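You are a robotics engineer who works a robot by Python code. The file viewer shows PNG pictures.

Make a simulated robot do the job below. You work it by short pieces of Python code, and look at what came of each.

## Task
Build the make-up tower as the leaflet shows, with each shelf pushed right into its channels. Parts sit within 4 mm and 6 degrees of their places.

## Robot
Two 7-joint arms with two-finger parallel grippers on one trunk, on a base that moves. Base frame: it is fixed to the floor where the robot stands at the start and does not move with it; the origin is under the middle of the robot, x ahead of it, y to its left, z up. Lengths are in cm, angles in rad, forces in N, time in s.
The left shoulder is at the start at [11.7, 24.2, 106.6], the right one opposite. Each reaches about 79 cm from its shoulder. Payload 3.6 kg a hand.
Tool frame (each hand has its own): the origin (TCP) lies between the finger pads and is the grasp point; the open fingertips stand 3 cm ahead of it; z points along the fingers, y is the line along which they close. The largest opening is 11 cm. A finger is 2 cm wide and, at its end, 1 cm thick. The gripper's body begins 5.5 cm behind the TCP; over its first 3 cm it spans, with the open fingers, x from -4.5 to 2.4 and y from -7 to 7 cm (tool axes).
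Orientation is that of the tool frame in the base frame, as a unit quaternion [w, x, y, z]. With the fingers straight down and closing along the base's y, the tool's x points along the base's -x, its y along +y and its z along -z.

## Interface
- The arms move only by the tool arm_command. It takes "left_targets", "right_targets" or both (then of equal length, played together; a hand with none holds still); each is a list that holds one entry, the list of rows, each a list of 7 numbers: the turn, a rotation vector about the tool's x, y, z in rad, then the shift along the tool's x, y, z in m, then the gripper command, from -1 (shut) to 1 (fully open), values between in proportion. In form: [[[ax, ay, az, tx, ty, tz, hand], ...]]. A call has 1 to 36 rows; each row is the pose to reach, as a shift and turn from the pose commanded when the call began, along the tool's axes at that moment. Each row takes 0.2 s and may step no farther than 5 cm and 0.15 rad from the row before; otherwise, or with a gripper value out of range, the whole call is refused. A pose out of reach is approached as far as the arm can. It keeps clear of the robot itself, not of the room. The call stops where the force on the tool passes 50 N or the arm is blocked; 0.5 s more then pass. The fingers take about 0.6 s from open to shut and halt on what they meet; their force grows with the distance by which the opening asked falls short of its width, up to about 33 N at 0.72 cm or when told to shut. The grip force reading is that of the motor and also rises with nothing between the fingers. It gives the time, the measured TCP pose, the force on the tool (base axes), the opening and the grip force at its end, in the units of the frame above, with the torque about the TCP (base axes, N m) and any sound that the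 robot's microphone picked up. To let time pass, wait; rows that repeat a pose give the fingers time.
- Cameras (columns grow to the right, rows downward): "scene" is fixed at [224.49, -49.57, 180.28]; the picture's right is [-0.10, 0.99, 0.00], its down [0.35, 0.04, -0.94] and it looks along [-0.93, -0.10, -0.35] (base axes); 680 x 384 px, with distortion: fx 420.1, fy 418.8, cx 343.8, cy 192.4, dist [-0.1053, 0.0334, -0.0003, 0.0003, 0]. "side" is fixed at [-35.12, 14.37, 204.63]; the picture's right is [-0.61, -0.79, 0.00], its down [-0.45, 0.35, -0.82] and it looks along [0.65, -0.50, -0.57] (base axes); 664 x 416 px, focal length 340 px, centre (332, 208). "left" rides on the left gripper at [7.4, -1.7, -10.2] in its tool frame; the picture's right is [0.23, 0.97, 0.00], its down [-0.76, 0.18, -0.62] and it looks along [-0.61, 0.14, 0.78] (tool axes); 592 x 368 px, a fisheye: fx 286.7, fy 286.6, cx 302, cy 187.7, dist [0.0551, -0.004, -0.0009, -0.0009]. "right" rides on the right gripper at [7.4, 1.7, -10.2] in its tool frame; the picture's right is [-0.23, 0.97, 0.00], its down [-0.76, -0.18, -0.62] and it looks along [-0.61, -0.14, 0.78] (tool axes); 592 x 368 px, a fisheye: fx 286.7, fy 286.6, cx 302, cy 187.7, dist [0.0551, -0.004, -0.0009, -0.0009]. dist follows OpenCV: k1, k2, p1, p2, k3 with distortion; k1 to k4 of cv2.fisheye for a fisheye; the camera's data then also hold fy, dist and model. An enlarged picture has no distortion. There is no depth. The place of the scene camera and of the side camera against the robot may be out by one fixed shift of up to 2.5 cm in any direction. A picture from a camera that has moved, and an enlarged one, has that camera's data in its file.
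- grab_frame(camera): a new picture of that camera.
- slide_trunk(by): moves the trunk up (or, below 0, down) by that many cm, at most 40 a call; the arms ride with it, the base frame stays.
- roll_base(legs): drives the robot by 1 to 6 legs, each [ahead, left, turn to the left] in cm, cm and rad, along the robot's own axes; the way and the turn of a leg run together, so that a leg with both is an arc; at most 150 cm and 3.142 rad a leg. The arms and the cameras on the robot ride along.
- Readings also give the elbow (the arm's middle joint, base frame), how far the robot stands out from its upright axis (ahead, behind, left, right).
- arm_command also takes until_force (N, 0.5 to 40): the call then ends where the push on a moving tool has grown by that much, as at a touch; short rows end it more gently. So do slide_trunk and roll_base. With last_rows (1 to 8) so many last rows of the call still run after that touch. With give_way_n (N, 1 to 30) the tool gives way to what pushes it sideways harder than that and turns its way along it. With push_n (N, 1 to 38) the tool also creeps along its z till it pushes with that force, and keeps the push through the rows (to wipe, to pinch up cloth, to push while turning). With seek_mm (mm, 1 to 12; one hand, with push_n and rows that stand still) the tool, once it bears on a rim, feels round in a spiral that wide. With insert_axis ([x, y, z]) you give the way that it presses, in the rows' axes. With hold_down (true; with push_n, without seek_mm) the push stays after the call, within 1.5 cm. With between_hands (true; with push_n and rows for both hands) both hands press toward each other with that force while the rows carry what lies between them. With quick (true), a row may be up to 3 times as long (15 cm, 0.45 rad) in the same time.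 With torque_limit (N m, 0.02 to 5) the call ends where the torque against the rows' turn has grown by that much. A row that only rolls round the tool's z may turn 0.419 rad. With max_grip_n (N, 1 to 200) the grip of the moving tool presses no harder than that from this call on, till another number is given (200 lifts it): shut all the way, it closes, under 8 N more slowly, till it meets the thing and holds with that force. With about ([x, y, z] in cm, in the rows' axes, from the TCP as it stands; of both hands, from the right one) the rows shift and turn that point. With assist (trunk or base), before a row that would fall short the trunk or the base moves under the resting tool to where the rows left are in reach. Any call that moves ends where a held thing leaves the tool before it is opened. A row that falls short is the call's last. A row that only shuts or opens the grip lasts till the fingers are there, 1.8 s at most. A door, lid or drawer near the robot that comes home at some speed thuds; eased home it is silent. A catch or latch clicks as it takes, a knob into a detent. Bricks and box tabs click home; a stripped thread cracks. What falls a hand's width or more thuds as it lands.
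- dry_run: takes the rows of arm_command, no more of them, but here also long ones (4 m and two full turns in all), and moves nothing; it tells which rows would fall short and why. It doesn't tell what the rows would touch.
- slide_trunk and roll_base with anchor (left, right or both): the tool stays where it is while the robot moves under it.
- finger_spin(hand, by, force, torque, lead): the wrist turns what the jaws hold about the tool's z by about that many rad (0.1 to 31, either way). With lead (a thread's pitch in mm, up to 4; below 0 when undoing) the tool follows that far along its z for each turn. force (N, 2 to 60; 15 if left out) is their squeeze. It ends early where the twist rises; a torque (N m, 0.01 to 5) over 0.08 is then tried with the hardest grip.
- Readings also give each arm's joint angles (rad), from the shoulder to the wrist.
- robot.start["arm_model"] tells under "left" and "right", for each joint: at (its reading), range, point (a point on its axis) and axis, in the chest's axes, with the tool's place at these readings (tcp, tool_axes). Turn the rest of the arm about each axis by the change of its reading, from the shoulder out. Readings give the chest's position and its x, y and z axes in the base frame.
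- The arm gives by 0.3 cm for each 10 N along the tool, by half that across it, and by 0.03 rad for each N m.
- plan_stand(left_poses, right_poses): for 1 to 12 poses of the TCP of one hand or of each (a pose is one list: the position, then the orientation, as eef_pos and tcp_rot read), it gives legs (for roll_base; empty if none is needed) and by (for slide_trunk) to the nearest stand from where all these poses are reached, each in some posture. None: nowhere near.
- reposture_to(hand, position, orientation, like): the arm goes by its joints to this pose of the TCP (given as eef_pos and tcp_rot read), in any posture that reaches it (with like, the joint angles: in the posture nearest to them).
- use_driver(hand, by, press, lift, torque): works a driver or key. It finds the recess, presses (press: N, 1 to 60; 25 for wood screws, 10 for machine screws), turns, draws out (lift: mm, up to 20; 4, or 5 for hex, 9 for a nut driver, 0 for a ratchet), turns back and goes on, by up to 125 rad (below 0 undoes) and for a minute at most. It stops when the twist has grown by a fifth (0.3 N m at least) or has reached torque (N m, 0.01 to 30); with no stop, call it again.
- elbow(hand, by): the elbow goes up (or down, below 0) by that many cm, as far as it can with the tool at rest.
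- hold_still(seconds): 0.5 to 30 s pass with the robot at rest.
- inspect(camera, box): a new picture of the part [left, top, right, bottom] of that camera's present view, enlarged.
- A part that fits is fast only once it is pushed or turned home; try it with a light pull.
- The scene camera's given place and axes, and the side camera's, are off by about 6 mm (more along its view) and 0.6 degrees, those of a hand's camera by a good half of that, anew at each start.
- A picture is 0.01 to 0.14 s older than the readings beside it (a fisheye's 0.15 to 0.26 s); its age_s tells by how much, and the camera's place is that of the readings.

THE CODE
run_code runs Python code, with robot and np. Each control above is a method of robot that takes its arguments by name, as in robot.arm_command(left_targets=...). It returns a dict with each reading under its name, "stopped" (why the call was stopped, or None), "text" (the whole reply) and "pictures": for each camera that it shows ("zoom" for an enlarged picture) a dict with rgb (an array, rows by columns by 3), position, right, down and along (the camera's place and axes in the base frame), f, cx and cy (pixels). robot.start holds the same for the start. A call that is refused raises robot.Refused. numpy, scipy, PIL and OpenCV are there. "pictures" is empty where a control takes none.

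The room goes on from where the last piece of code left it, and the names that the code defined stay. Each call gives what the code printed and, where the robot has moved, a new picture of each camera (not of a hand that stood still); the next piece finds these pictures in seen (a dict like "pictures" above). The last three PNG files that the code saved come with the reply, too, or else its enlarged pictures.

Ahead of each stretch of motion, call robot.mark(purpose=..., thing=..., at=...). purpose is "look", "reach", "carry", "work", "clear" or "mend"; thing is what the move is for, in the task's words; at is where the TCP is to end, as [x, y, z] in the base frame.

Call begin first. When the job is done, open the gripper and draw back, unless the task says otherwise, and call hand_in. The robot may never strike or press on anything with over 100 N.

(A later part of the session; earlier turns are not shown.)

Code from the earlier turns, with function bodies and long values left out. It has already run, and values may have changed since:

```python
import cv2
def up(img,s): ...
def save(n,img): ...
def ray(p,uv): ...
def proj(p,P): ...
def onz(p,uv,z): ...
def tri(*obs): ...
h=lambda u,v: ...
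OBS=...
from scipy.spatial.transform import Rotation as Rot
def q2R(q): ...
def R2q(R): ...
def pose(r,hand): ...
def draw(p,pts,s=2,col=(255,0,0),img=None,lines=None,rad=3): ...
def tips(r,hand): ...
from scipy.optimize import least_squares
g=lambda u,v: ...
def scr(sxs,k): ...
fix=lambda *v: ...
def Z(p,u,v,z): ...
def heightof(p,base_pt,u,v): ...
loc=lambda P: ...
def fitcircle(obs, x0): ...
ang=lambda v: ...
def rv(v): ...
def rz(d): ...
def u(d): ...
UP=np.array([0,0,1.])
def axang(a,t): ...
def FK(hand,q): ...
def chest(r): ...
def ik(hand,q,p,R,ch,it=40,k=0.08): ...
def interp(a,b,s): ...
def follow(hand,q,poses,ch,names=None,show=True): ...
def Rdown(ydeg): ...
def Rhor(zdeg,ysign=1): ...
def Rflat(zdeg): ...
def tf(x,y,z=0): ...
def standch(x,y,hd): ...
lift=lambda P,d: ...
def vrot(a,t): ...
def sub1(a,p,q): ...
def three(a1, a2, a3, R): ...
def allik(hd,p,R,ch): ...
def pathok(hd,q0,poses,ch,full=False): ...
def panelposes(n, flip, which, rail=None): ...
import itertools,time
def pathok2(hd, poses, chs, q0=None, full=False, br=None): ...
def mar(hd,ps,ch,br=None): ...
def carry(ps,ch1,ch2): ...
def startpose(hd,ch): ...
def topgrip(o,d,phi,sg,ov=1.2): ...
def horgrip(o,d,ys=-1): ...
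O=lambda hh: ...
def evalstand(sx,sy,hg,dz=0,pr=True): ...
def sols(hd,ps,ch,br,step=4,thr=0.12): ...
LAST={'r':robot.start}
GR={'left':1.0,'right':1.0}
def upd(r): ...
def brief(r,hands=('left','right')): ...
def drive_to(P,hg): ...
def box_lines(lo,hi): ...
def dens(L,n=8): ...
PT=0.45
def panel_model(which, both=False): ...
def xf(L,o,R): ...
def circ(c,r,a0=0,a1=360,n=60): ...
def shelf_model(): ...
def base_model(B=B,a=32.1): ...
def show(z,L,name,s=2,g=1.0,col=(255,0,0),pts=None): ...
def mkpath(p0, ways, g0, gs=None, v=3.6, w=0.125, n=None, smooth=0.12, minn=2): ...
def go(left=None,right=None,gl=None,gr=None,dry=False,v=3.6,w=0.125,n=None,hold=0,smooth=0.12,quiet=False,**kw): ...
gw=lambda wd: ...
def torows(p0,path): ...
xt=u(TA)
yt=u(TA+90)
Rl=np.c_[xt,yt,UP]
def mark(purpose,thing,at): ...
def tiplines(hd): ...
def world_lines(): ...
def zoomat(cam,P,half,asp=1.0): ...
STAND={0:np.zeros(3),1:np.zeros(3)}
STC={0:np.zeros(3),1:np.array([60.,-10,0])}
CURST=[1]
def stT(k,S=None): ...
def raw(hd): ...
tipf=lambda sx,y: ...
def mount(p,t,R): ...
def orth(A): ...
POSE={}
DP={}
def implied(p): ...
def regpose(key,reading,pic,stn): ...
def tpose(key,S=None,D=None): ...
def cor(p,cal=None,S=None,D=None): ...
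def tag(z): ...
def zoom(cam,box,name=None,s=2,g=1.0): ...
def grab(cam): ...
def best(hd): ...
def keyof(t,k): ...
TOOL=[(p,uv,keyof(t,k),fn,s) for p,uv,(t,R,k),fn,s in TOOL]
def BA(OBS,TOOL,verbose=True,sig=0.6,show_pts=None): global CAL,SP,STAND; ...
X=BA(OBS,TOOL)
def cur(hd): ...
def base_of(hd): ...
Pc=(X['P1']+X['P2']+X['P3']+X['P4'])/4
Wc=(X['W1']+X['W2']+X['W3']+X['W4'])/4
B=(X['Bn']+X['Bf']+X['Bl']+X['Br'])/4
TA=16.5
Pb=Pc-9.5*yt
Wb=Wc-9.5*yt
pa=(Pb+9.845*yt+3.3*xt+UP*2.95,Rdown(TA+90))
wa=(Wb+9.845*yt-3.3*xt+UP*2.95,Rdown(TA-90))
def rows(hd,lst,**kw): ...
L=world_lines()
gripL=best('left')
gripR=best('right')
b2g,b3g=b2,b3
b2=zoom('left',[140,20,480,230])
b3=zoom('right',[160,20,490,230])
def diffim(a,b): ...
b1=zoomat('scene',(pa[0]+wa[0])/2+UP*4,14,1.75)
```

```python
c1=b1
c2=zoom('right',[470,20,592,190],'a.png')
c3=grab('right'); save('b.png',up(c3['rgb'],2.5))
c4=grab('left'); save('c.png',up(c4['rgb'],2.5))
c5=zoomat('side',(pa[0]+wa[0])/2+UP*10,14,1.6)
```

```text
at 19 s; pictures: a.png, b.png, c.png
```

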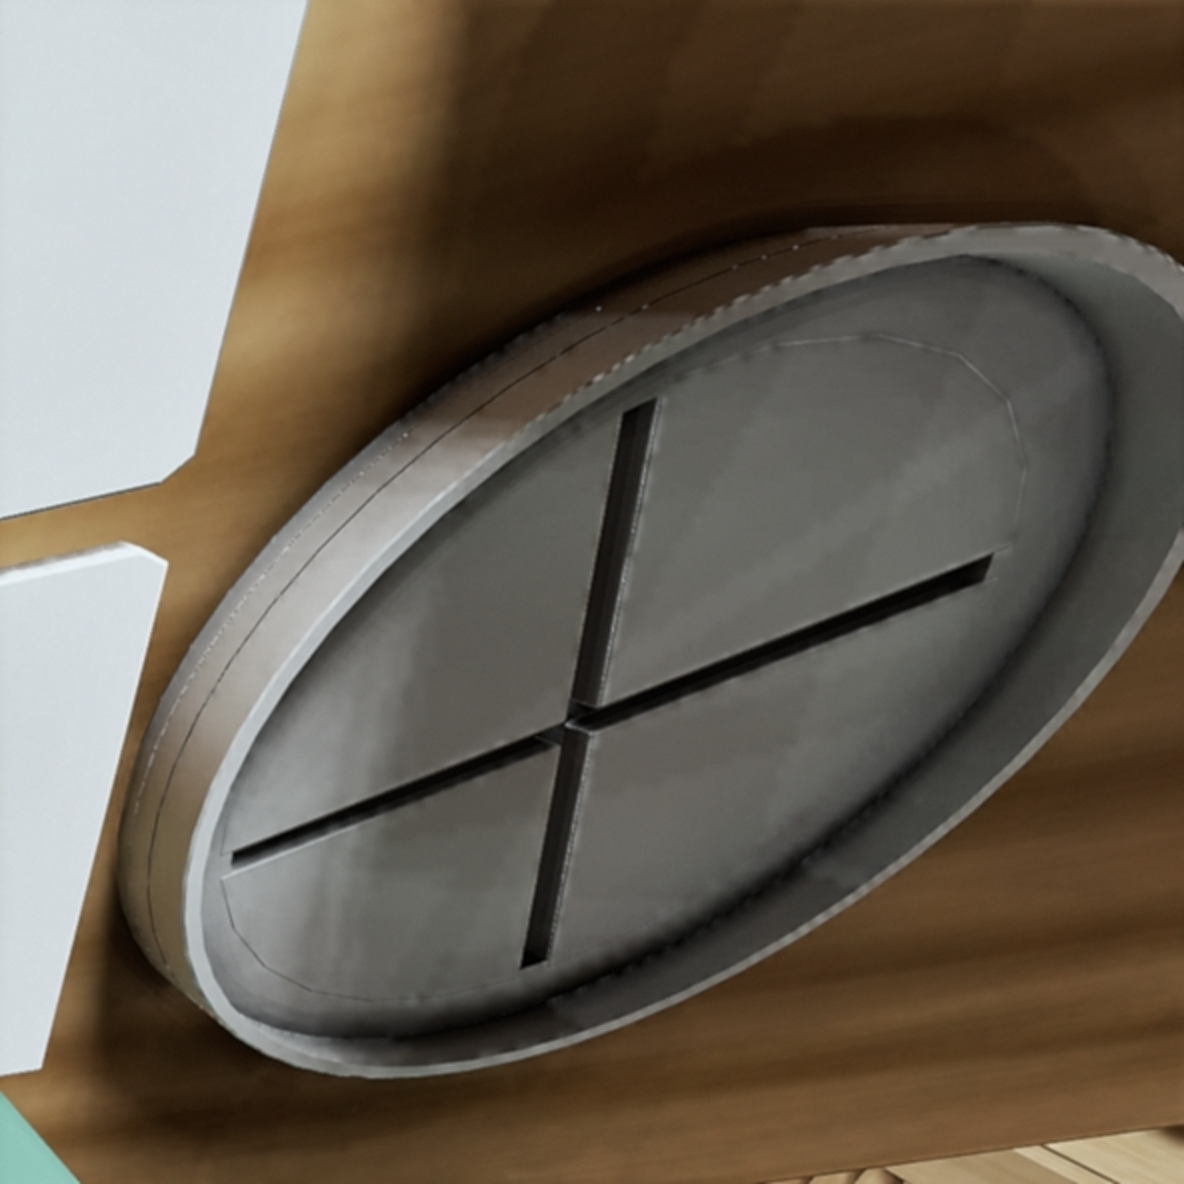

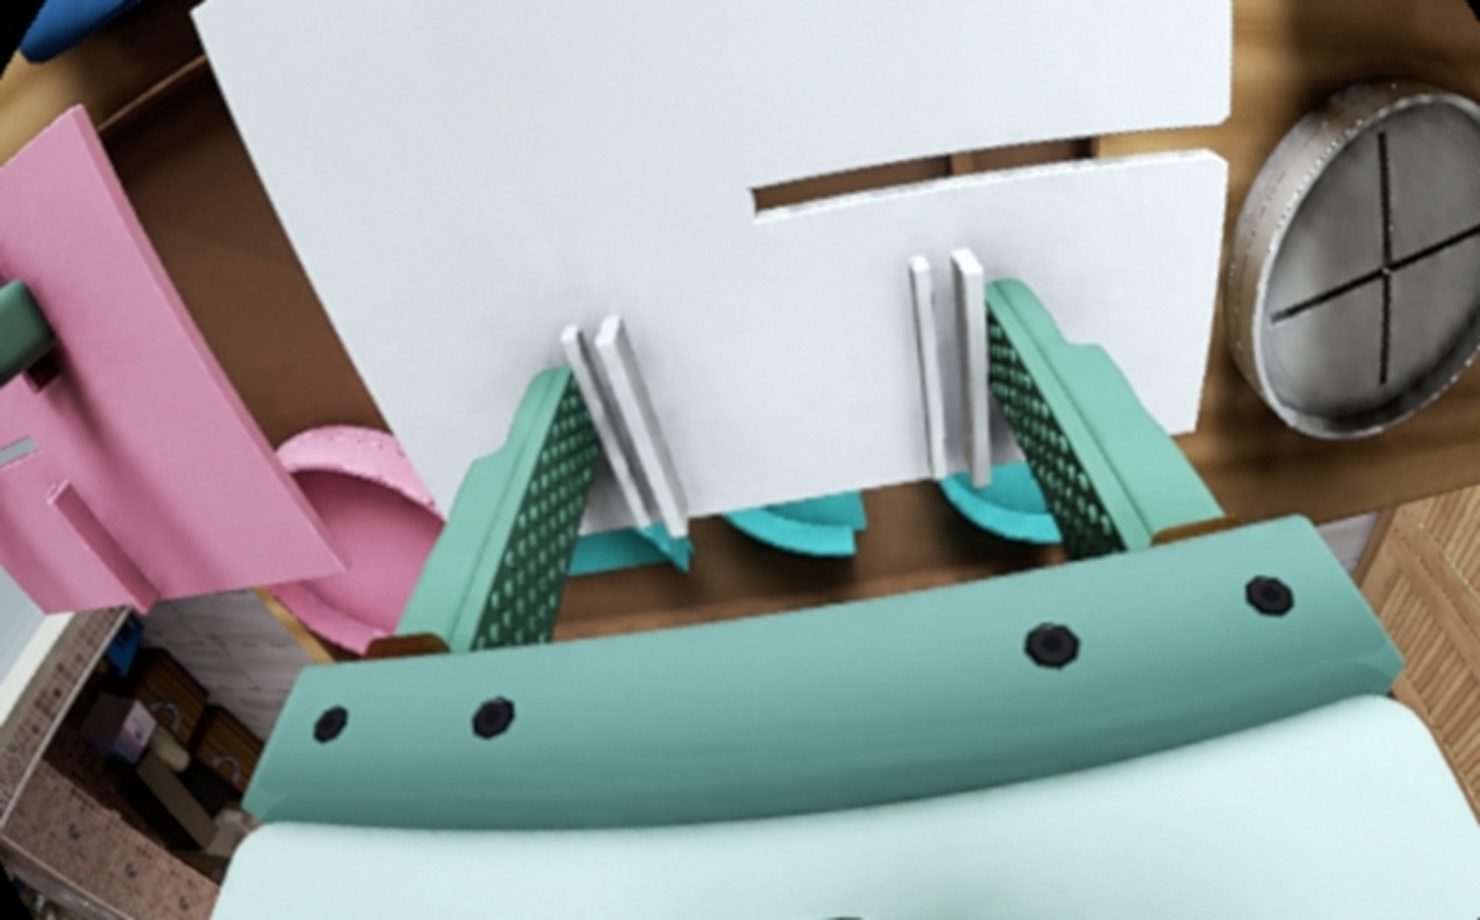

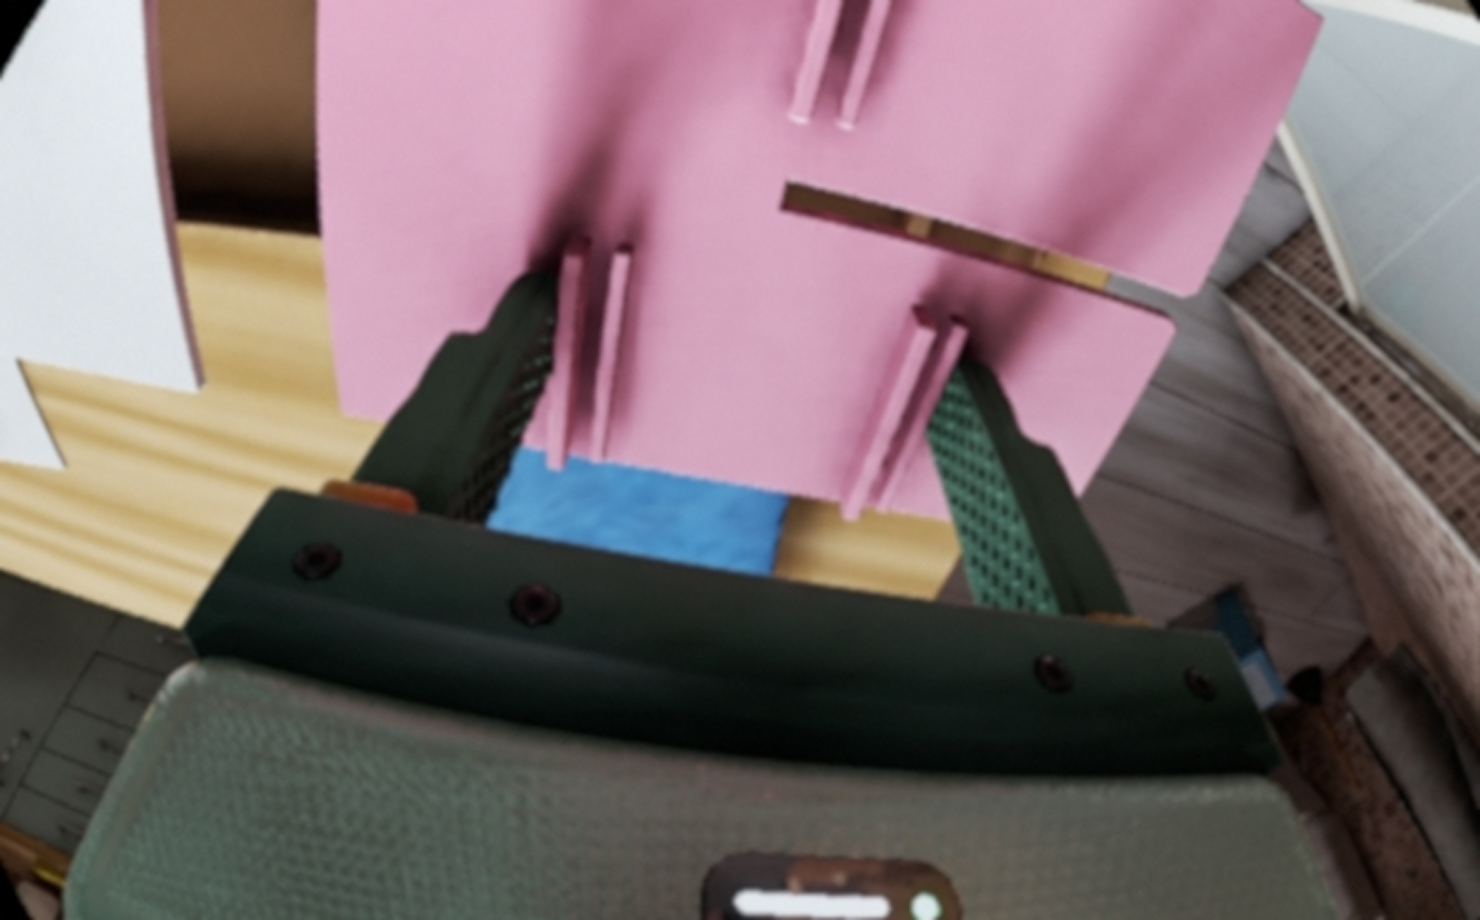

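```python
show(c5,[],'a.png'); show(b2,[],'b.png'); show(b3,[],'c.png',g=1.6)
```

```text
at 19 s; pictures: a.png, b.png, c.png
```

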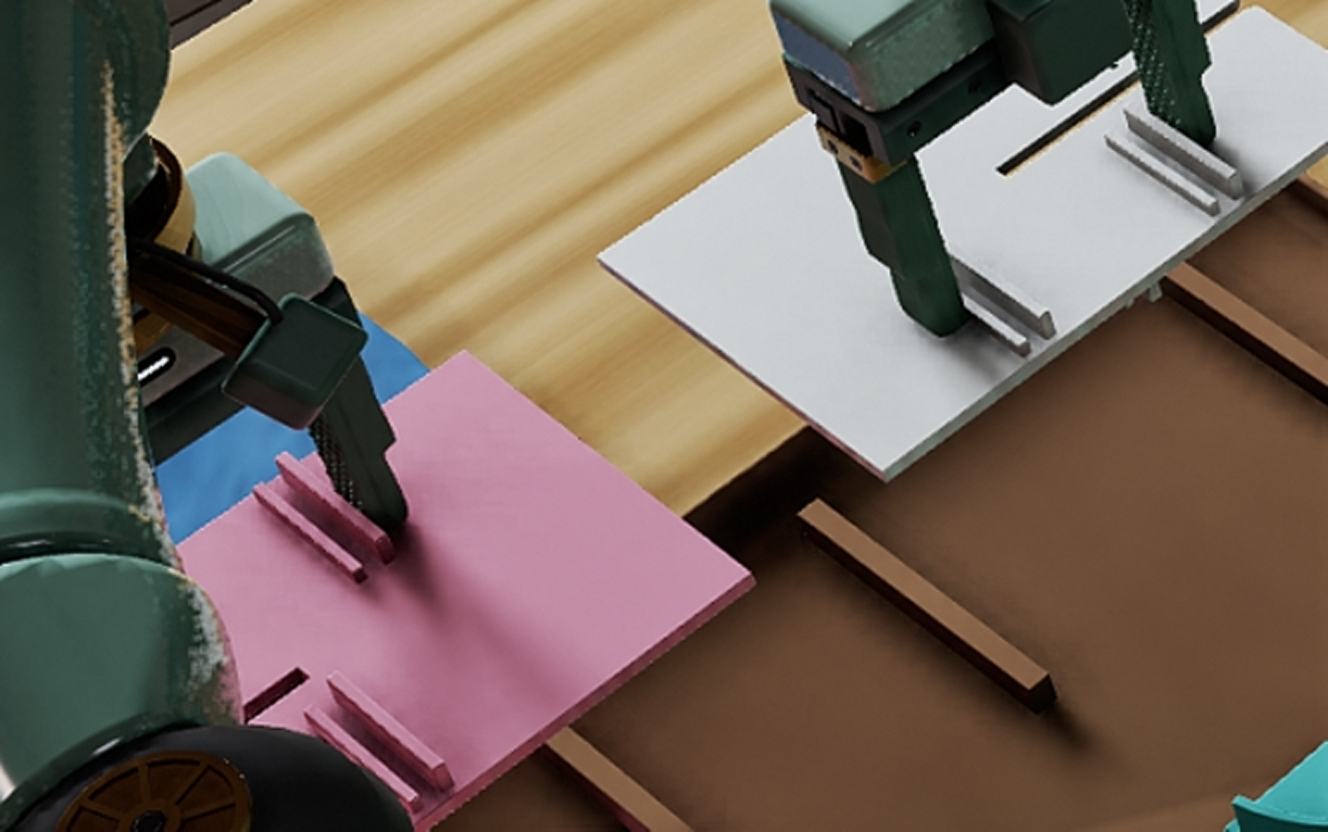

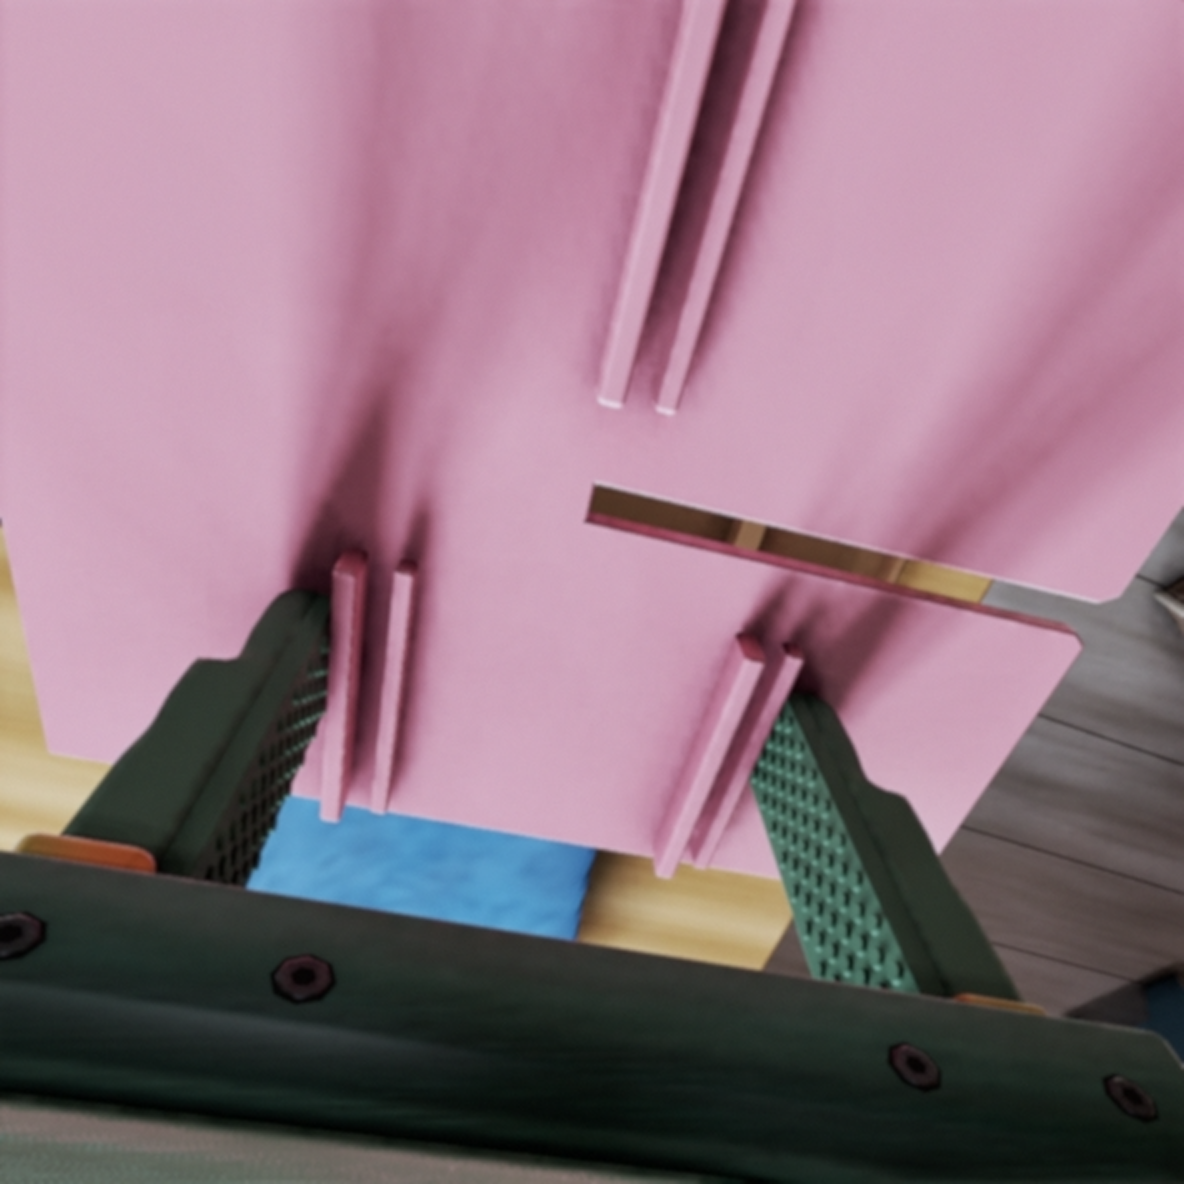

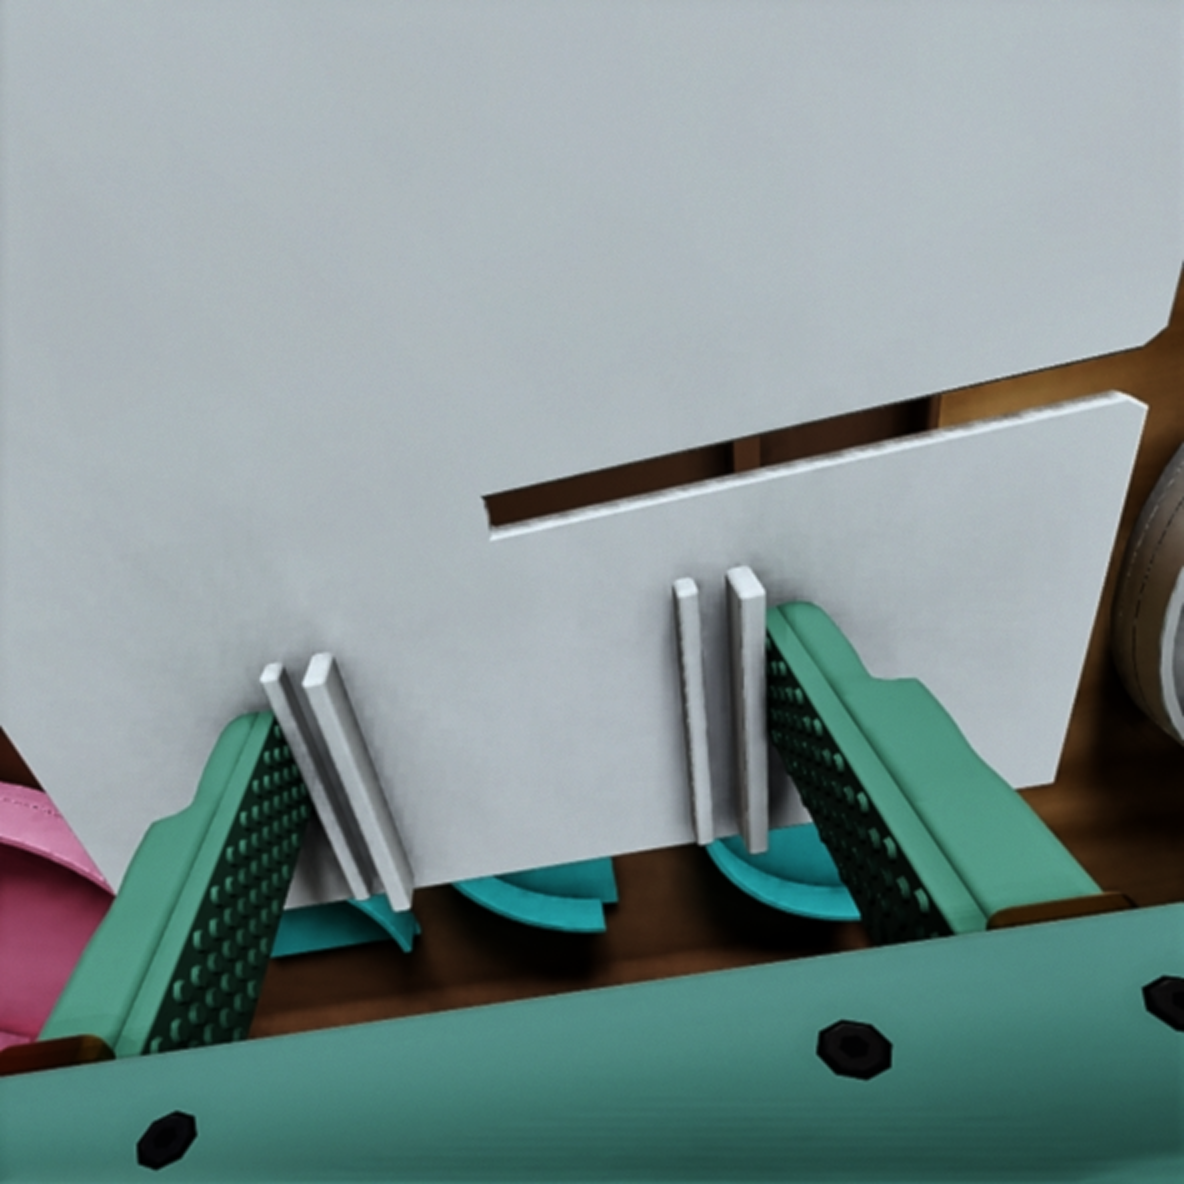

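```python
kL,kR=b2['key'],b3['key']
OBS['Bf'].append((c2,h(640,407))); OBS['Br'].append((c2,h(990,568))); OBS['Bl'].append((c2,h(232,860))); OBS['Bn'].append((c2,h(534,966)))
OBS['hW2']=[(c1,h(754,360)),(c5,h(598,257)),(c3,g(192,14)),(c4,g(195,392))]
OBS['hW3']=[(c1,h(27,179)),(b3,h(1054,781))]
OBS['hWsf']=[(c1,h(384,271)),(b3,h(482,496)),(c5,h(995,168))]
OBS['hWsn']=[(c1,h(375,261)),(b3,h(490,540)),(c5,h(1004,176))]
OBS['hWm']=[(b3,h(1148,405)),(c5,h(1255,5)),(c1,h(113,288))]
OBS['hP4']=[(c1,h(873,347)),(c5,h(465,350)),(b2,h(49,751)),(c3,g(66,110))]
OBS['hP1']=[(c1,h(627,120)),(c5,h(751,574)),(c3,g(334,572))]
OBS['hPsf']=[(c5,h(299,667)),(b2,h(584,522))]
OBS['hPsn']=[(c5,h(311,677)),(b2,h(594,484))]
OBS['hPr3']=[(c1,h(1208,281)),(b2,h(664,876))]
OBS['hWr3']=[(c1,h(369,127)),(b3,h(400,909)),(c5,h(1041,313))]
TOOL+=[(c1,h(282,20),kR,scr(1,3),1.3),(c1,h(339,14),kR,scr(1,2),1.3),(c1,h(1035,63),kL,scr(-1,0),1.3),(c1,h(1091,57),kL,scr(-1,1),1.3),(c1,h(1279,37),kL,scr(-1,3),1.3),(c5,h(914,129),kR,scr(-1,0),1.5)]
X=BA(OBS,TOOL,show_pts=[k for k in OBS if k[0] in 'hB'])
def fitpose(obs,o0,R0,prior=None):
    # obs: (pic,uv,local point)
    def f(x):
        o=o0+x[:3]; R=rv(x[3:])@R0; r=[]
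        for p,uv,l in obs:
            P=o+R@np.array(l,float); c=cor(p); r+=list((proj(c,P)[0]-uv)*np.linalg.norm(P-c['position'])/p['f']/0.03)
        if prior is not None: r+=list(x/np.array(prior))
        return r
    s=least_squares(f,np.zeros(6),loss='soft_l1'); print('res',(s.fun[:2*len(obs)]*0.03).round(2))
    return o0+s.x[:3],rv(s.x[3:])@R0
ob=[(p,uv,l) for k,l in dict(hW2=(7.15,19,0),hW3=(-7.15,0,0),hWsf=(.32,9.45,0),hWsn=(-.32,9.45,0)).items() for p,uv in OBS[k]]+[(c1,h(225,419),(7.15,0,0)),(c5,h(883,471),(-7.15,19,0))]
oW,RW=fitpose(ob,Wb+UP*13,Rl)
ob=[(p,uv,l) for k,l in dict(hP4=(7.15,0,0),hP1=(-7.15,0,0),hPsf=(.32,9.55,0),hPsn=(-.32,9.55,0)).items() for p,uv in OBS[k]]+[(c4,g(1321,17),(-7.15,19,0))]
oP,RP=fitpose(ob,Pb+UP*13,Rl)
def rel(T,o,R): return T[1].T@(o-T[0]),T[1].T@R
INH={'left':rel(tpose(kL),oP,RP),'right':rel(tpose(kR),oW,RW)}
print(INH['left'][0],INH['left'][1].round(3).tolist()); print(INH['right'][0],INH['right'][1].round(3).tolist())
```

```text
scene [0.71 0.68 0.02] [ 0.19  0.53 -0.38]
side [-0.54  0.57  0.73] [-0.12  0.03 -0.15]
left [ 0.01  0.23 -0.01] [ 0.22 -0.28  0.27]
right [-0.55 -0.05  0.45] [ 0.12  0.29 -0.38]
shift [ 0.24  0.56 -0.62] sp [ 2.3   2.5   4.57 -6.4   0.92  2.92] cost 60.88419660313532 stands {0: (array([0., 0.]), np.float64(0.0)), 1: (array([-0.02,  0.05]), np.float64(-0.07))}
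L0 [ 0.01  0.   -0.  ] [-0.   -0.01 -0.03]
L1 [-0.    0.04 -0.02] [0.03 0.01 0.03]
L2 [-0.11 -0.02 -0.02] [-0.04  0.02 -0.05]
L@18.8 [ 0.01 -0.02 -0.02] [-0.04  0.01  0.01]
R0 [-0.01 -0.01  0.01] [ 0.   -0.02  0.03]
R1 [-0.    0.05  0.01] [0.05 0.02 0.04]
R2 [-0.01  0.02  0.12] [-0.   -0.02 -0.01]
R@18.8 [ 0.17 -0.07 -0.01] [ 0.1  -0.05 -0.03]
Bc [ 83.49 -35.26  77.37] [-0.    0.02] [-0.03 -0.01] [0.01 0.03]
Bn [ 77.38 -39.05  77.44] [ 0.01 -0.01] [-0.01  0.  ] [-0.01 -0.  ] [-0.01 -0.04]
Bl [ 79.68 -29.08  77.41] [0.   0.02] [ 0.03 -0.02] [0.02 0.01] [0.01 0.01] [-0.02  0.04]
Br [ 87.38 -41.38  77.44] [-0.01 -0.02] [0. 0.] [-0.    0.01] [-0.02 -0.03]
Bf [ 89.61 -31.39  77.45] [-0.01 -0.01] [-0.   -0.05] [ 0.   -0.01]
hW2 [90.16  6.73 91.12] [-0.04 -0.02] [-0.02 -0.  ] [-0.02 -0.02] [ 0.02 -0.04]
hW3 [ 81.8  -15.42  91.09] [0.02 0.08] [0.01 0.02]
hWsf [86.29 -4.23 91.17] [0.03 0.02] [0.02 0.01] [-0.02  0.  ]
hWsn [85.67 -4.38 91.21] [ 0.05 -0.04] [ 0.   -0.01] [0.06 0.01]
hWm [ 88.17 -13.55  91.08] [ 0.01 -0.  ] [0.04 0.06] [ 0.11 -0.01]
hP4 [88.8  11.04 91.06] [ 0.01 -0.04] [0.   0.05] [-0.01  0.02] [ 0.03 -0.02]
hP1 [75.15  6.98 91.05] [ 0.01 -0.03] [-0.03 -0.  ] [ 0.28 -0.03]
hPsf [79.63 18.1  91.08] [-0.02  0.  ] [-0.01 -0.01]
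hPsn [79.03 17.93 91.12] [-0.03  0.  ] [-0.01 -0.01]
hPr3 [84.94 23.15 91.94] [ 0.06 -0.02] [-0.02 -0.02]
hWr3 [78.57 -3.07 92.13] [0.   0.01] [-0.02  0.  ] [ 0.02 -0.01]
[[0.0, -0.2], [-0.0, -0.1], [-0.2, 0.0], [-0.1, -0.4], [0.3, -0.1], [0.2, -0.1], [-0.2, 0.1], [-0.1, 0.2], [-0.8, -0.0], [-0.2, 0.2], [0.0, 0.0], [0.3, -0.0], [0.0, -0.4], [0.2, 0.4], [-0.2, 0.5], [-0.1, -0.1], [-0.0, 0.2], [0.1, 0.3], [0.1, 0.1], [0.1, 0.3], [0.1, -0.1], [0.5, 0.0], [0.7, 0.2], [-0.4, 0.3], [1.2, -0.3], [0.6, 0.4], [1.1, -1.3], [-0.8, -0.2], [0.9, -1.8], [0.2, 0.1], [-0.3, 0.6], [-0.2, 0.6], [-0.8, 0.5], [-0.5, 0.1], [-0.2, 0.1], [-0.5, -0.1], [0.5, 0.2], [-0.3, -0.5], [-0.2, -0.3], [1.7, 1.0], [1.2, 1.6], [-1.4, -0.3], [-1.3, -0.1], [1.4, 0.1], [1.6, 0.2], [-1.9, 1.4], [-2.1, 0.6], [-0.1, -0.3], [1.1, 0.0], [-0.2, 0.9], [-0.5, 1.0], [-0.7, 0.0], [-1.0, 0.1], [-1.0, 0.3], [0.2, -0.3]]
res [ 0.05 -0.03 -0.11  0.01 -0.1  -0.01  0.07  0.02  0.   -0.    0.04  0.11 -0.03  0.02  0.07  0.01  0.03 -0.   -0.05  0.    0.08 -0.02  0.16  0.03
  0.02  0.02 -0.13  0.05]
res [-0.    0.01  0.02 -0.04 -0.07  0.08  0.03 -0.13 -0.04 -0.03  0.02 -0.06  0.32 -0.03 -0.12  0.15  0.09  0.   -0.09  0.18  0.08 -0.02  0.02  0.01]
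[ 3.42 -9.74  3.02] [[-1.0, 0.003, -0.004], [0.003, 1.0, 0.011], [0.004, 0.011, -1.0]]
[3.26 9.7  3.01] [[1.0, 0.008, 0.005], [0.008, -1.0, -0.0], [0.005, 0.0, -1.0]]
at 19 s; pictures: none, as the robot has not moved
```

```python
B=(X['Bn']+X['Bf']+X['Bl']+X['Br'])/4; print(B,ang(X['Bf']-X['Bn']),ang(X['Bl']-X['Br'])); GA=32.05
def boxpts(lo,hi,d=1.5):
    ax=[np.linspace(a,b,max(2,int((b-a)/d)+1)) for a,b in zip(lo,hi)]; return np.array(list(itertools.product(*ax)))
def handpts(hd,wd):
    s=-1 if hd=='left' else 1; w=wd/2
    return np.vstack([boxpts((-2.4,-5.8,-11.5),(2.4,5.8,-5.5)),boxpts((-4.5,-1.6,-8.8),(-2.4,1.6,-5.5)),boxpts((-1,w,-5.5),(1,w+1.5,3),1),boxpts((-1,-w-1.5,-5.5),(1,-w,3),1),
       boxpts((6.5,s*1.7-1.8,-13),(10.5,s*1.7+1.8,-9)),boxpts((-3.5,-3.5,-22),(3.5,3.5,-11.5),2.3)])
PANEL=boxpts((-7.15,0,-.45),(7.15,19,0),1.2)
def held(hd): return INH[hd][0]+PANEL@INH[hd][1].T
def tool_for(hd,o,R):
    Rt=R@INH[hd][1].T; return o-Rt@INH[hd][0],Rt
def panel_at(n,zb_,c=None): c=B if c is None else c; return np.r_[c[:2],zb_]+u(n)*PT/2,np.c_[np.cross(UP,u(n)),UP,u(n)]
pb=tool_for('left',*panel_at(GA+90,76.6)); wb=tool_for('right',*panel_at(GA+180,76.6))
chA=chest(LAST['r']); qL=np.array(LAST['r']['left_joint angles']); qR=np.array(LAST['r']['right_joint angles'])
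stby=(wb[0]+u(262)*24+UP*17,wb[1])
for s in [(-59,34,-18),(-60,35,-22),(-60,32,-14),(-62,34,-18)]:
    chB=standch(*s); print(s)
    print('L',pathok2('left',[carry(best('left'),chA,chB),lift(pb,10),pb],chB,q0=qL,full=True))
    print('R',pathok2('right',[stby,lift(wb,20),wb],chB,br=-1,full=True))
    print('R direct',pathok2('right',[carry(best('right'),chA,chB),stby,lift(wb,20),wb],chB,q0=qR,full=True))
```

```text
[ 83.51 -35.23  77.43] 32.050816756890654 122.03272160915763
(-59, 34, -18)
   0 [ 1.89  0.21 -1.37  0.81  2.21 -2.17  1.21] [ 67.  -6. 108.]
   1 [ 1.87  0.69 -1.95  1.93 -0.43 -0.75  0.81] [ 66.   9. 106.]
   2 [ 1.64  0.63 -1.98  1.76 -0.74 -0.83  1.01] [ 66.   7. 100.]
L 0.51
   0 [ 1.3   0.9  -0.91  1.68  2.16 -0.39 -2.24] [ 32. -74.  97.]
   1 [ 1.52  0.44 -1.18  1.8   0.53 -0.57 -0.54] [ 44. -65.  98.]
   2 [ 1.56  0.4  -1.85  1.57 -0.84 -0.62  0.95] [ 45. -64.  98.]
R 0.66
   0 [ 2.02  0.34 -1.63  1.41 -2.04  1.95  0.57] [ 47. -63. 112.]
   1 [ 1.53  0.98 -1.24  1.68 -0.63  0.25  0.34] [ 32. -75. 101.]
   2 [ 2.05  0.47 -1.83  1.8  -0.14 -0.54  0.59] [ 45. -66. 112.]
   3 [ 1.56  0.4  -1.85  1.57 -0.84 -0.62  0.95] [ 45. -64.  98.]
R direct 0.68
(-60, 35, -22)
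   0 [ 1.89  0.21 -1.37  0.81  2.21 -2.17  1.21] [ 66.  -9. 108.]
   1 [ 1.95  0.76 -2.05  1.95 -0.46 -0.79  0.9 ] [ 66.   8. 108.]
   2 [ 1.69  0.69 -2.05  1.78 -0.73 -0.88  1.07] [ 66.   6. 101.]
L 0.5
   0 [ 1.36  0.74 -0.93  1.53  2.2  -0.47 -2.3 ] [ 32. -72.  97.]
   1 [ 1.51  0.3  -1.14  1.65  0.66 -0.51 -0.77] [ 42. -63.  98.]
   2 [ 1.57  0.27 -1.85  1.42 -0.99 -0.54  1.09] [ 43. -62.  97.]
R 0.63
   0 [ 2.02  0.34 -1.63  1.41 -2.04  1.95  0.57] [ 43. -64. 112.]
   1 [ 1.6   0.82 -1.3   1.53 -0.53  0.31  0.2 ] [ 31. -74. 102.]
   2 [ 1.81  0.37 -1.54  1.65  0.14 -0.4   0.03] [ 43. -65. 106.]
   3 [ 1.57  0.27 -1.85  1.42 -0.99 -0.54  1.09] [ 43. -62.  97.]
R direct 0.67
(-60, 32, -14)
   0 [ 1.89  0.21 -1.37  0.81  2.21 -2.17  1.21] [ 65.  -5. 108.]
   1 [ 1.87  0.65 -1.94  1.88 -0.51 -0.68  0.85] [ 64.   9. 106.]
   2 [ 1.65  0.58 -1.98  1.71 -0.82 -0.77  1.06] [ 64.   7. 100.]
L 0.54
   0 [ 1.21  0.98 -0.82  1.78  1.94 -0.35 -2.05] [ 32. -76.  97.]
   1 [ 1.45  0.46 -1.09  1.86  0.52 -0.68 -0.54] [ 46. -66.  97.]
   2 [ 1.51  0.46 -1.78  1.63 -0.75 -0.64  0.8 ] [ 46. -66.  96.]
R 0.57
   0 [ 2.02  0.34 -1.63  1.41 -2.04  1.95  0.57] [ 50. -63. 112.]
   1 [ 1.57  1.08 -1.31  1.78 -0.47  0.14  0.27] [ 32. -77. 103.]
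   2 [ 2.12  0.5  -1.91  1.86 -0.11 -0.64  0.67] [ 46. -67. 113.]
   3 [ 1.61  0.43 -1.92  1.63 -0.72 -0.74  0.95] [ 47. -65.  99.]
R direct 0.61
(-62, 34, -18)
   0 [ 1.89  0.21 -1.37  0.81  2.21 -2.17  1.21] [ 64.  -7. 108.]
   1 [ 1.87  0.71 -1.94  1.84 -0.55 -0.65  0.87] [ 63.   8. 106.]
   2 [ 1.63  0.64 -1.95  1.67 -0.86 -0.74  1.1 ] [ 63.   7. 100.]
L 0.57
   0 [ 1.38  0.82 -0.98  1.57  2.2  -0.39 -2.3 ] [ 32. -74.  98.]
   1 [ 1.55  0.36 -1.19  1.66  0.54 -0.51 -0.6 ] [ 43. -64.  99.]
   2 [ 1.57  0.32 -1.84  1.42 -0.92 -0.57  1.04] [ 44. -63.  97.]
R 0.66
   0 [ 2.02  0.34 -1.63  1.41 -2.04  1.95  0.57] [ 44. -63. 112.]
   1 [ 1.65  0.9  -1.39  1.57 -0.32  0.24  0.07] [ 31. -75. 103.]
   2 [ 1.87  0.41 -1.61  1.66  0.05 -0.44  0.19] [ 43. -65. 107.]
   3 [ 1.57  0.32 -1.84  1.42 -0.92 -0.57  1.04] [ 44. -63.  97.]
R direct 0.67
at 19 s; pictures: none, as the robot has not moved
```

```python
legs=drive_to(tf(-59,34),-18); print(legs)
chB=standch(-59,34,-18)
mark('carry','pink panel and white panel',carry(best('left'),chA,chB)[0])
r=upd(robot.roll_base(legs=legs)); CURST[0]=2; STAND[2]=STAND[1].copy(); STC[2]=np.array([70.,-30,0]); brief(r); print(r['robot x, y, heading'],r['stands out'])
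chB=chest(r)
b2n=zoom('left',[140,20,480,230]); b3n=zoom('right',[160,20,490,230])
save('a.png',up(np.hstack([diffim(b2,b2n),diffim(b3,b3n)]),1.2))
```

```text
[[-8.654798750530773, 3.266759738387322, -0.7401592653589792]]
t 21.4 stopped: None
left [86.88, -25.74, 94.13] F [0.2, 0.2, -0.9] T [-0.01, -0.04, 0.0] w 8.19 g 26.3 q [1.96, 0.216, -1.566, 0.81, 2.316, -2.051, 1.15] el [66.72, -5.03, 110.25]
right [70.87, -43.99, 94.24] F [0.5, 0.7, -1.2] T [0.06, 0.03, 0.01] w 8.17 g 24.1 q [1.868, 0.326, -1.388, 1.408, -2.356, 2.196, 0.442] el [48.55, -61.73, 107.54]
[17.9, -19.59, -0.302] [73.3, 30.3, 34.5, 38.4]
at 21 s; pictures: scene, right, left, side, a.png
```

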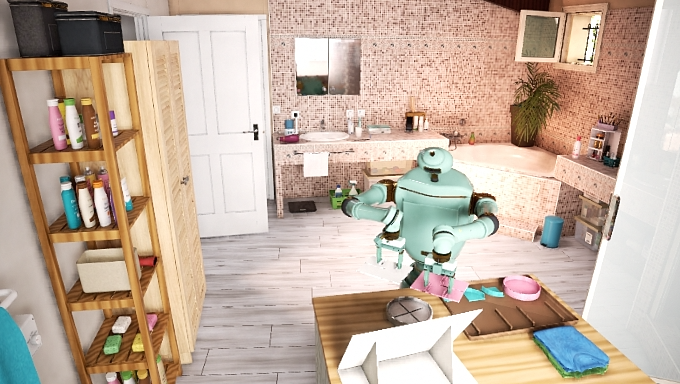

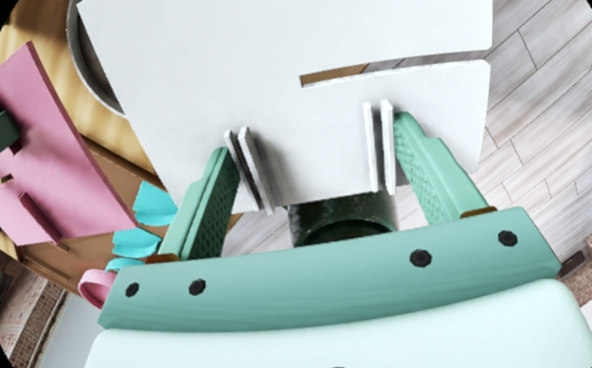

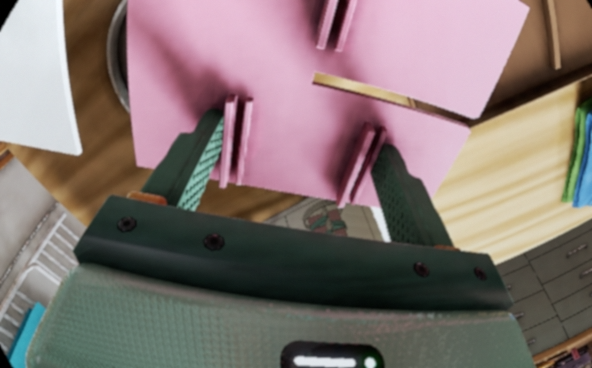

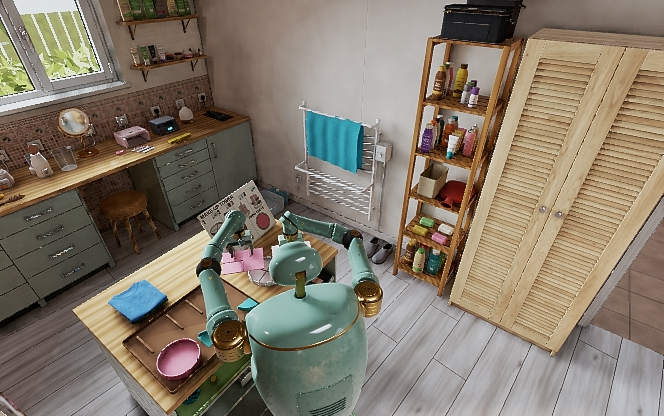

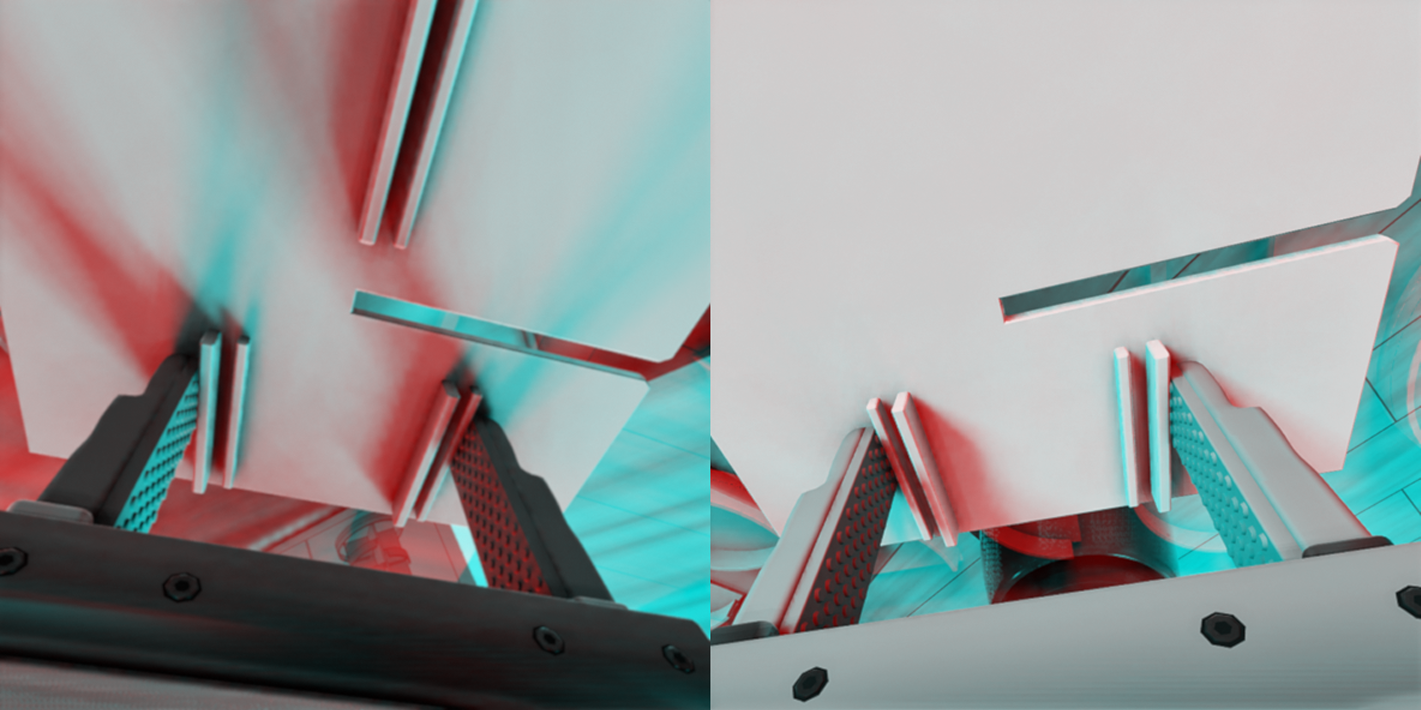

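```python
from scipy.spatial import cKDTree
def clear2(pl,pr,ptsL,ptsR,env=None):
    out=[]
    for (p,R,_),(p2,R2,_) in zip(pl,pr):
        A=p+ptsL@R.T; Bq=p2+ptsR@R2.T
        e=[cKDTree(A).query(Bq)[0].min(),A[:,2].min(),Bq[:,2].min(),A[:,0].max(),Bq[:,0].max()]
        if env is not None: e+=[env.query(A)[0].min(),env.query(Bq)[0].min()]
        out.append(e)
    return np.array(out)
ptsL=np.vstack([handpts('left',8.2),held('left')]); ptsR=np.vstack([handpts('right',8.2),held('right')])
l0=best('left'); r0=best('right'); over=lift(pb,4.0)
m=interp(l0,over,0.7); wl=[(np.r_[m[0][:2],99.],m[1]),lift(pb,11),over]
wl=[(np.r_[m[0][:2],98.],m[1]),over]
stby=(wb[0]+u(262)*24+UP*17,wb[1]); wr=[stby]
pl=mkpath(l0,wl,-1,w=0.11); n=len(pl); pr=mkpath(r0,wr,-1,n=n)
print(n); print(clear2(pl,pr,ptsL,ptsR).round(1).T)
_=go(left=wl,right=wr,w=0.11,dry=True)
```

```text
26
[[ 4.3  4.2  4.3  4.7  5.3  6.   6.8  6.5  6.1  6.3  7.1  8.2  8.7  9.5 10.8 12.1 13.3 14.1 14.2 14.1 14.1 14.  13.8 13.7 13.6 13.6]
 [90.4 89.9 89.1 88.3 87.5 86.7 86.  85.4 84.9 84.4 84.1 83.8 83.6 83.4 83.3 83.2 83.  82.8 82.5 82.2 81.8 81.4 81.1 80.8 80.6 80.6]
 [90.6 90.4 90.2 89.9 89.7 89.5 89.3 89.1 89.  89.  88.9 89.  89.  89.2 89.3 89.5 89.8 90.1 90.5 90.9 91.4 91.9 92.5 93.1 93.5 93.6]
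 [94.3 94.5 94.8 95.  95.1 95.2 95.  94.8 94.5 94.1 93.5 92.8 92.1 91.8 92.3 92.6 92.7 92.8 92.7 92.5 92.2 91.7 91.1 90.4 89.9 89.7]
 [84.3 84.6 85.  85.3 85.6 85.9 86.1 86.3 86.5 86.6 86.6 86.7 86.7 86.6 86.5 86.4 86.3 86.1 85.9 85.6 85.3 85.1 84.7 84.4 84.2 84.2]]
26 rows: every row is in reach
at 21 s; pictures: scene, side
```

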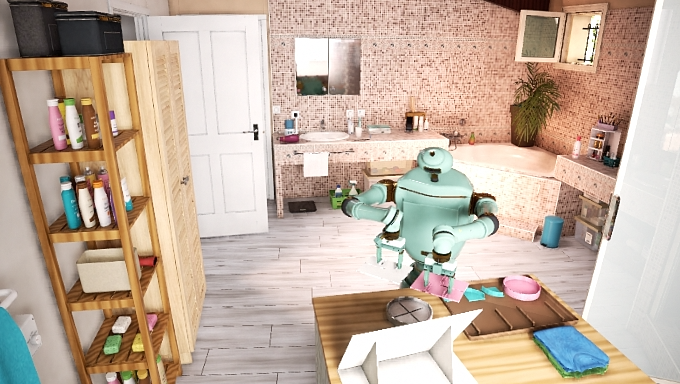

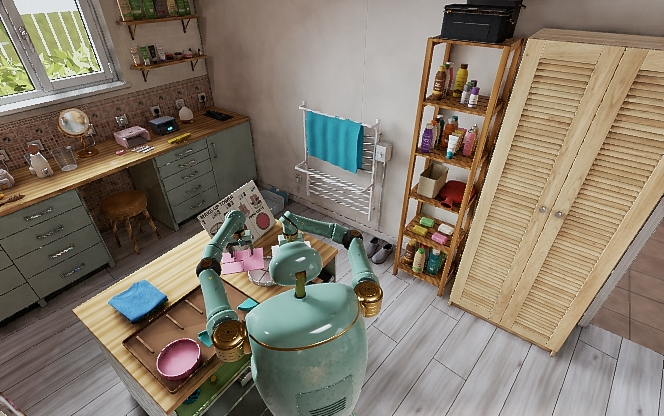

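```python
def dry(hd,ways,show_=True):
    p0=best(hd); path=[]; a=p0
    for b in ways:
        n=int(max(np.linalg.norm(a[0]-b[0])/12,np.linalg.norm(Rot.from_matrix(a[1].T@b[1]).as_rotvec())/.5))+1
        path+=[(*interp(a,b,i/n),GR[hd]) for i in range(1,n+1)]; a=b
        if show_: print(len(path),end=' ')
    r=robot.dry_run(**{hd+'_targets':[torows(p0,path)]}); print(hd,r['text']); return r
dry('right',[stby,lift(wb,20),wb]); dry('left',wl+[pb,(pb[0]+u(122)*8,pb[1])])
mark('carry','pink panel',over[0])
r=go(left=wl,right=wr,w=0.11)
```

```text
4 7 9 right every row is in reach
4 6 7 8 left every row is in reach
left err [-0.01  0.   -0.1 ] rot deg [0.27 0.18 0.38]
right err [-0.01 -0.07  0.15] rot deg [-0.11  0.21 -0.07]
t 27.3 stopped: stopped in row 26 (right hand): the held thing left the tool; the commanded pose is now the measured one
left [78.8, -34.22, 90.12] F [-0.1, -0.6, -1.0] T [0.04, 0.09, 0.0] w 8.2 g 27.1 q [1.557, 0.67, -1.74, 1.847, -0.574, -0.688, 0.675] el [65.03, 9.26, 98.3]
right [75.76, -58.03, 103.47] F [-0.4, 0.7, 0.0] T [-0.01, -0.01, 0.0] w 5.07 g 0.0 q [0.953, 0.501, -0.164, 1.7, -1.957, 1.028, 0.705] el [36.17, -65.39, 86.99]
  > left joints allow a turn about the tool's z of: [4.363, -5.061]
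  > right joints allow a turn about the tool's z of: [2.967, -3.665]
  > heard: thud
  > stopped in row 26 (right hand): the held thing left the tool; the commanded pose is now the measured one
at 28 s; pictures: scene, right, left, side
```

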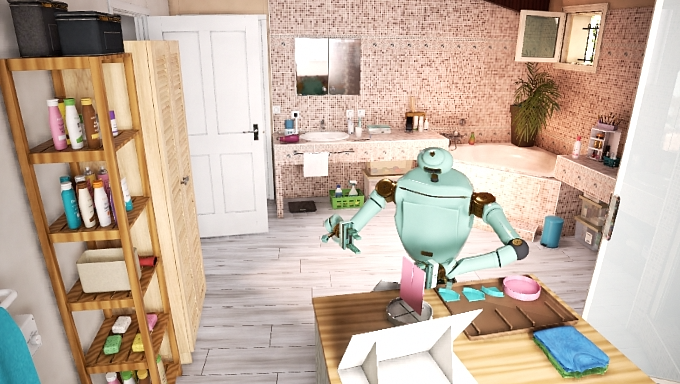

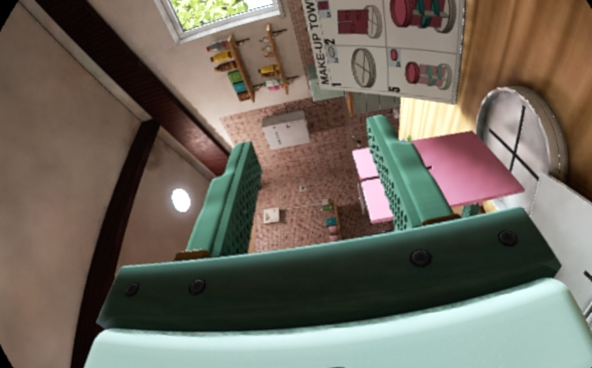

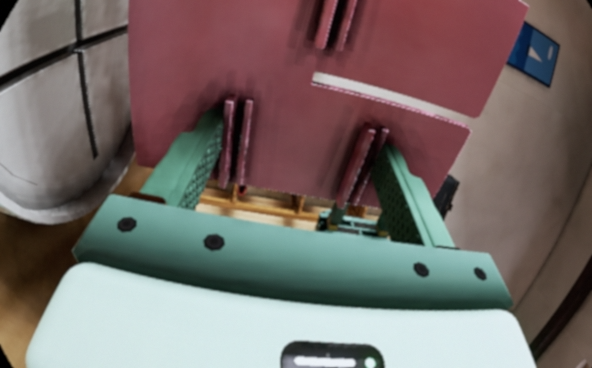

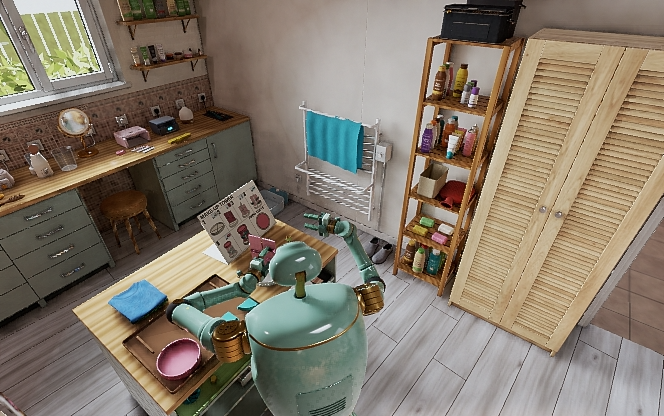

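```python
d1=zoomat('scene',B+np.array([-6,-6,4.]),15,1.75); show(d1,base_model(B),'a.png')
d2=zoom('right',[440,80,592,368]); show(d2,base_model(B),'b.png')
b2m=zoom('left',[140,20,480,230]); save('c.png',up(diffim(b2,b2m),2))
```

```text
at 29 s; pictures: a.png, b.png, c.png
```

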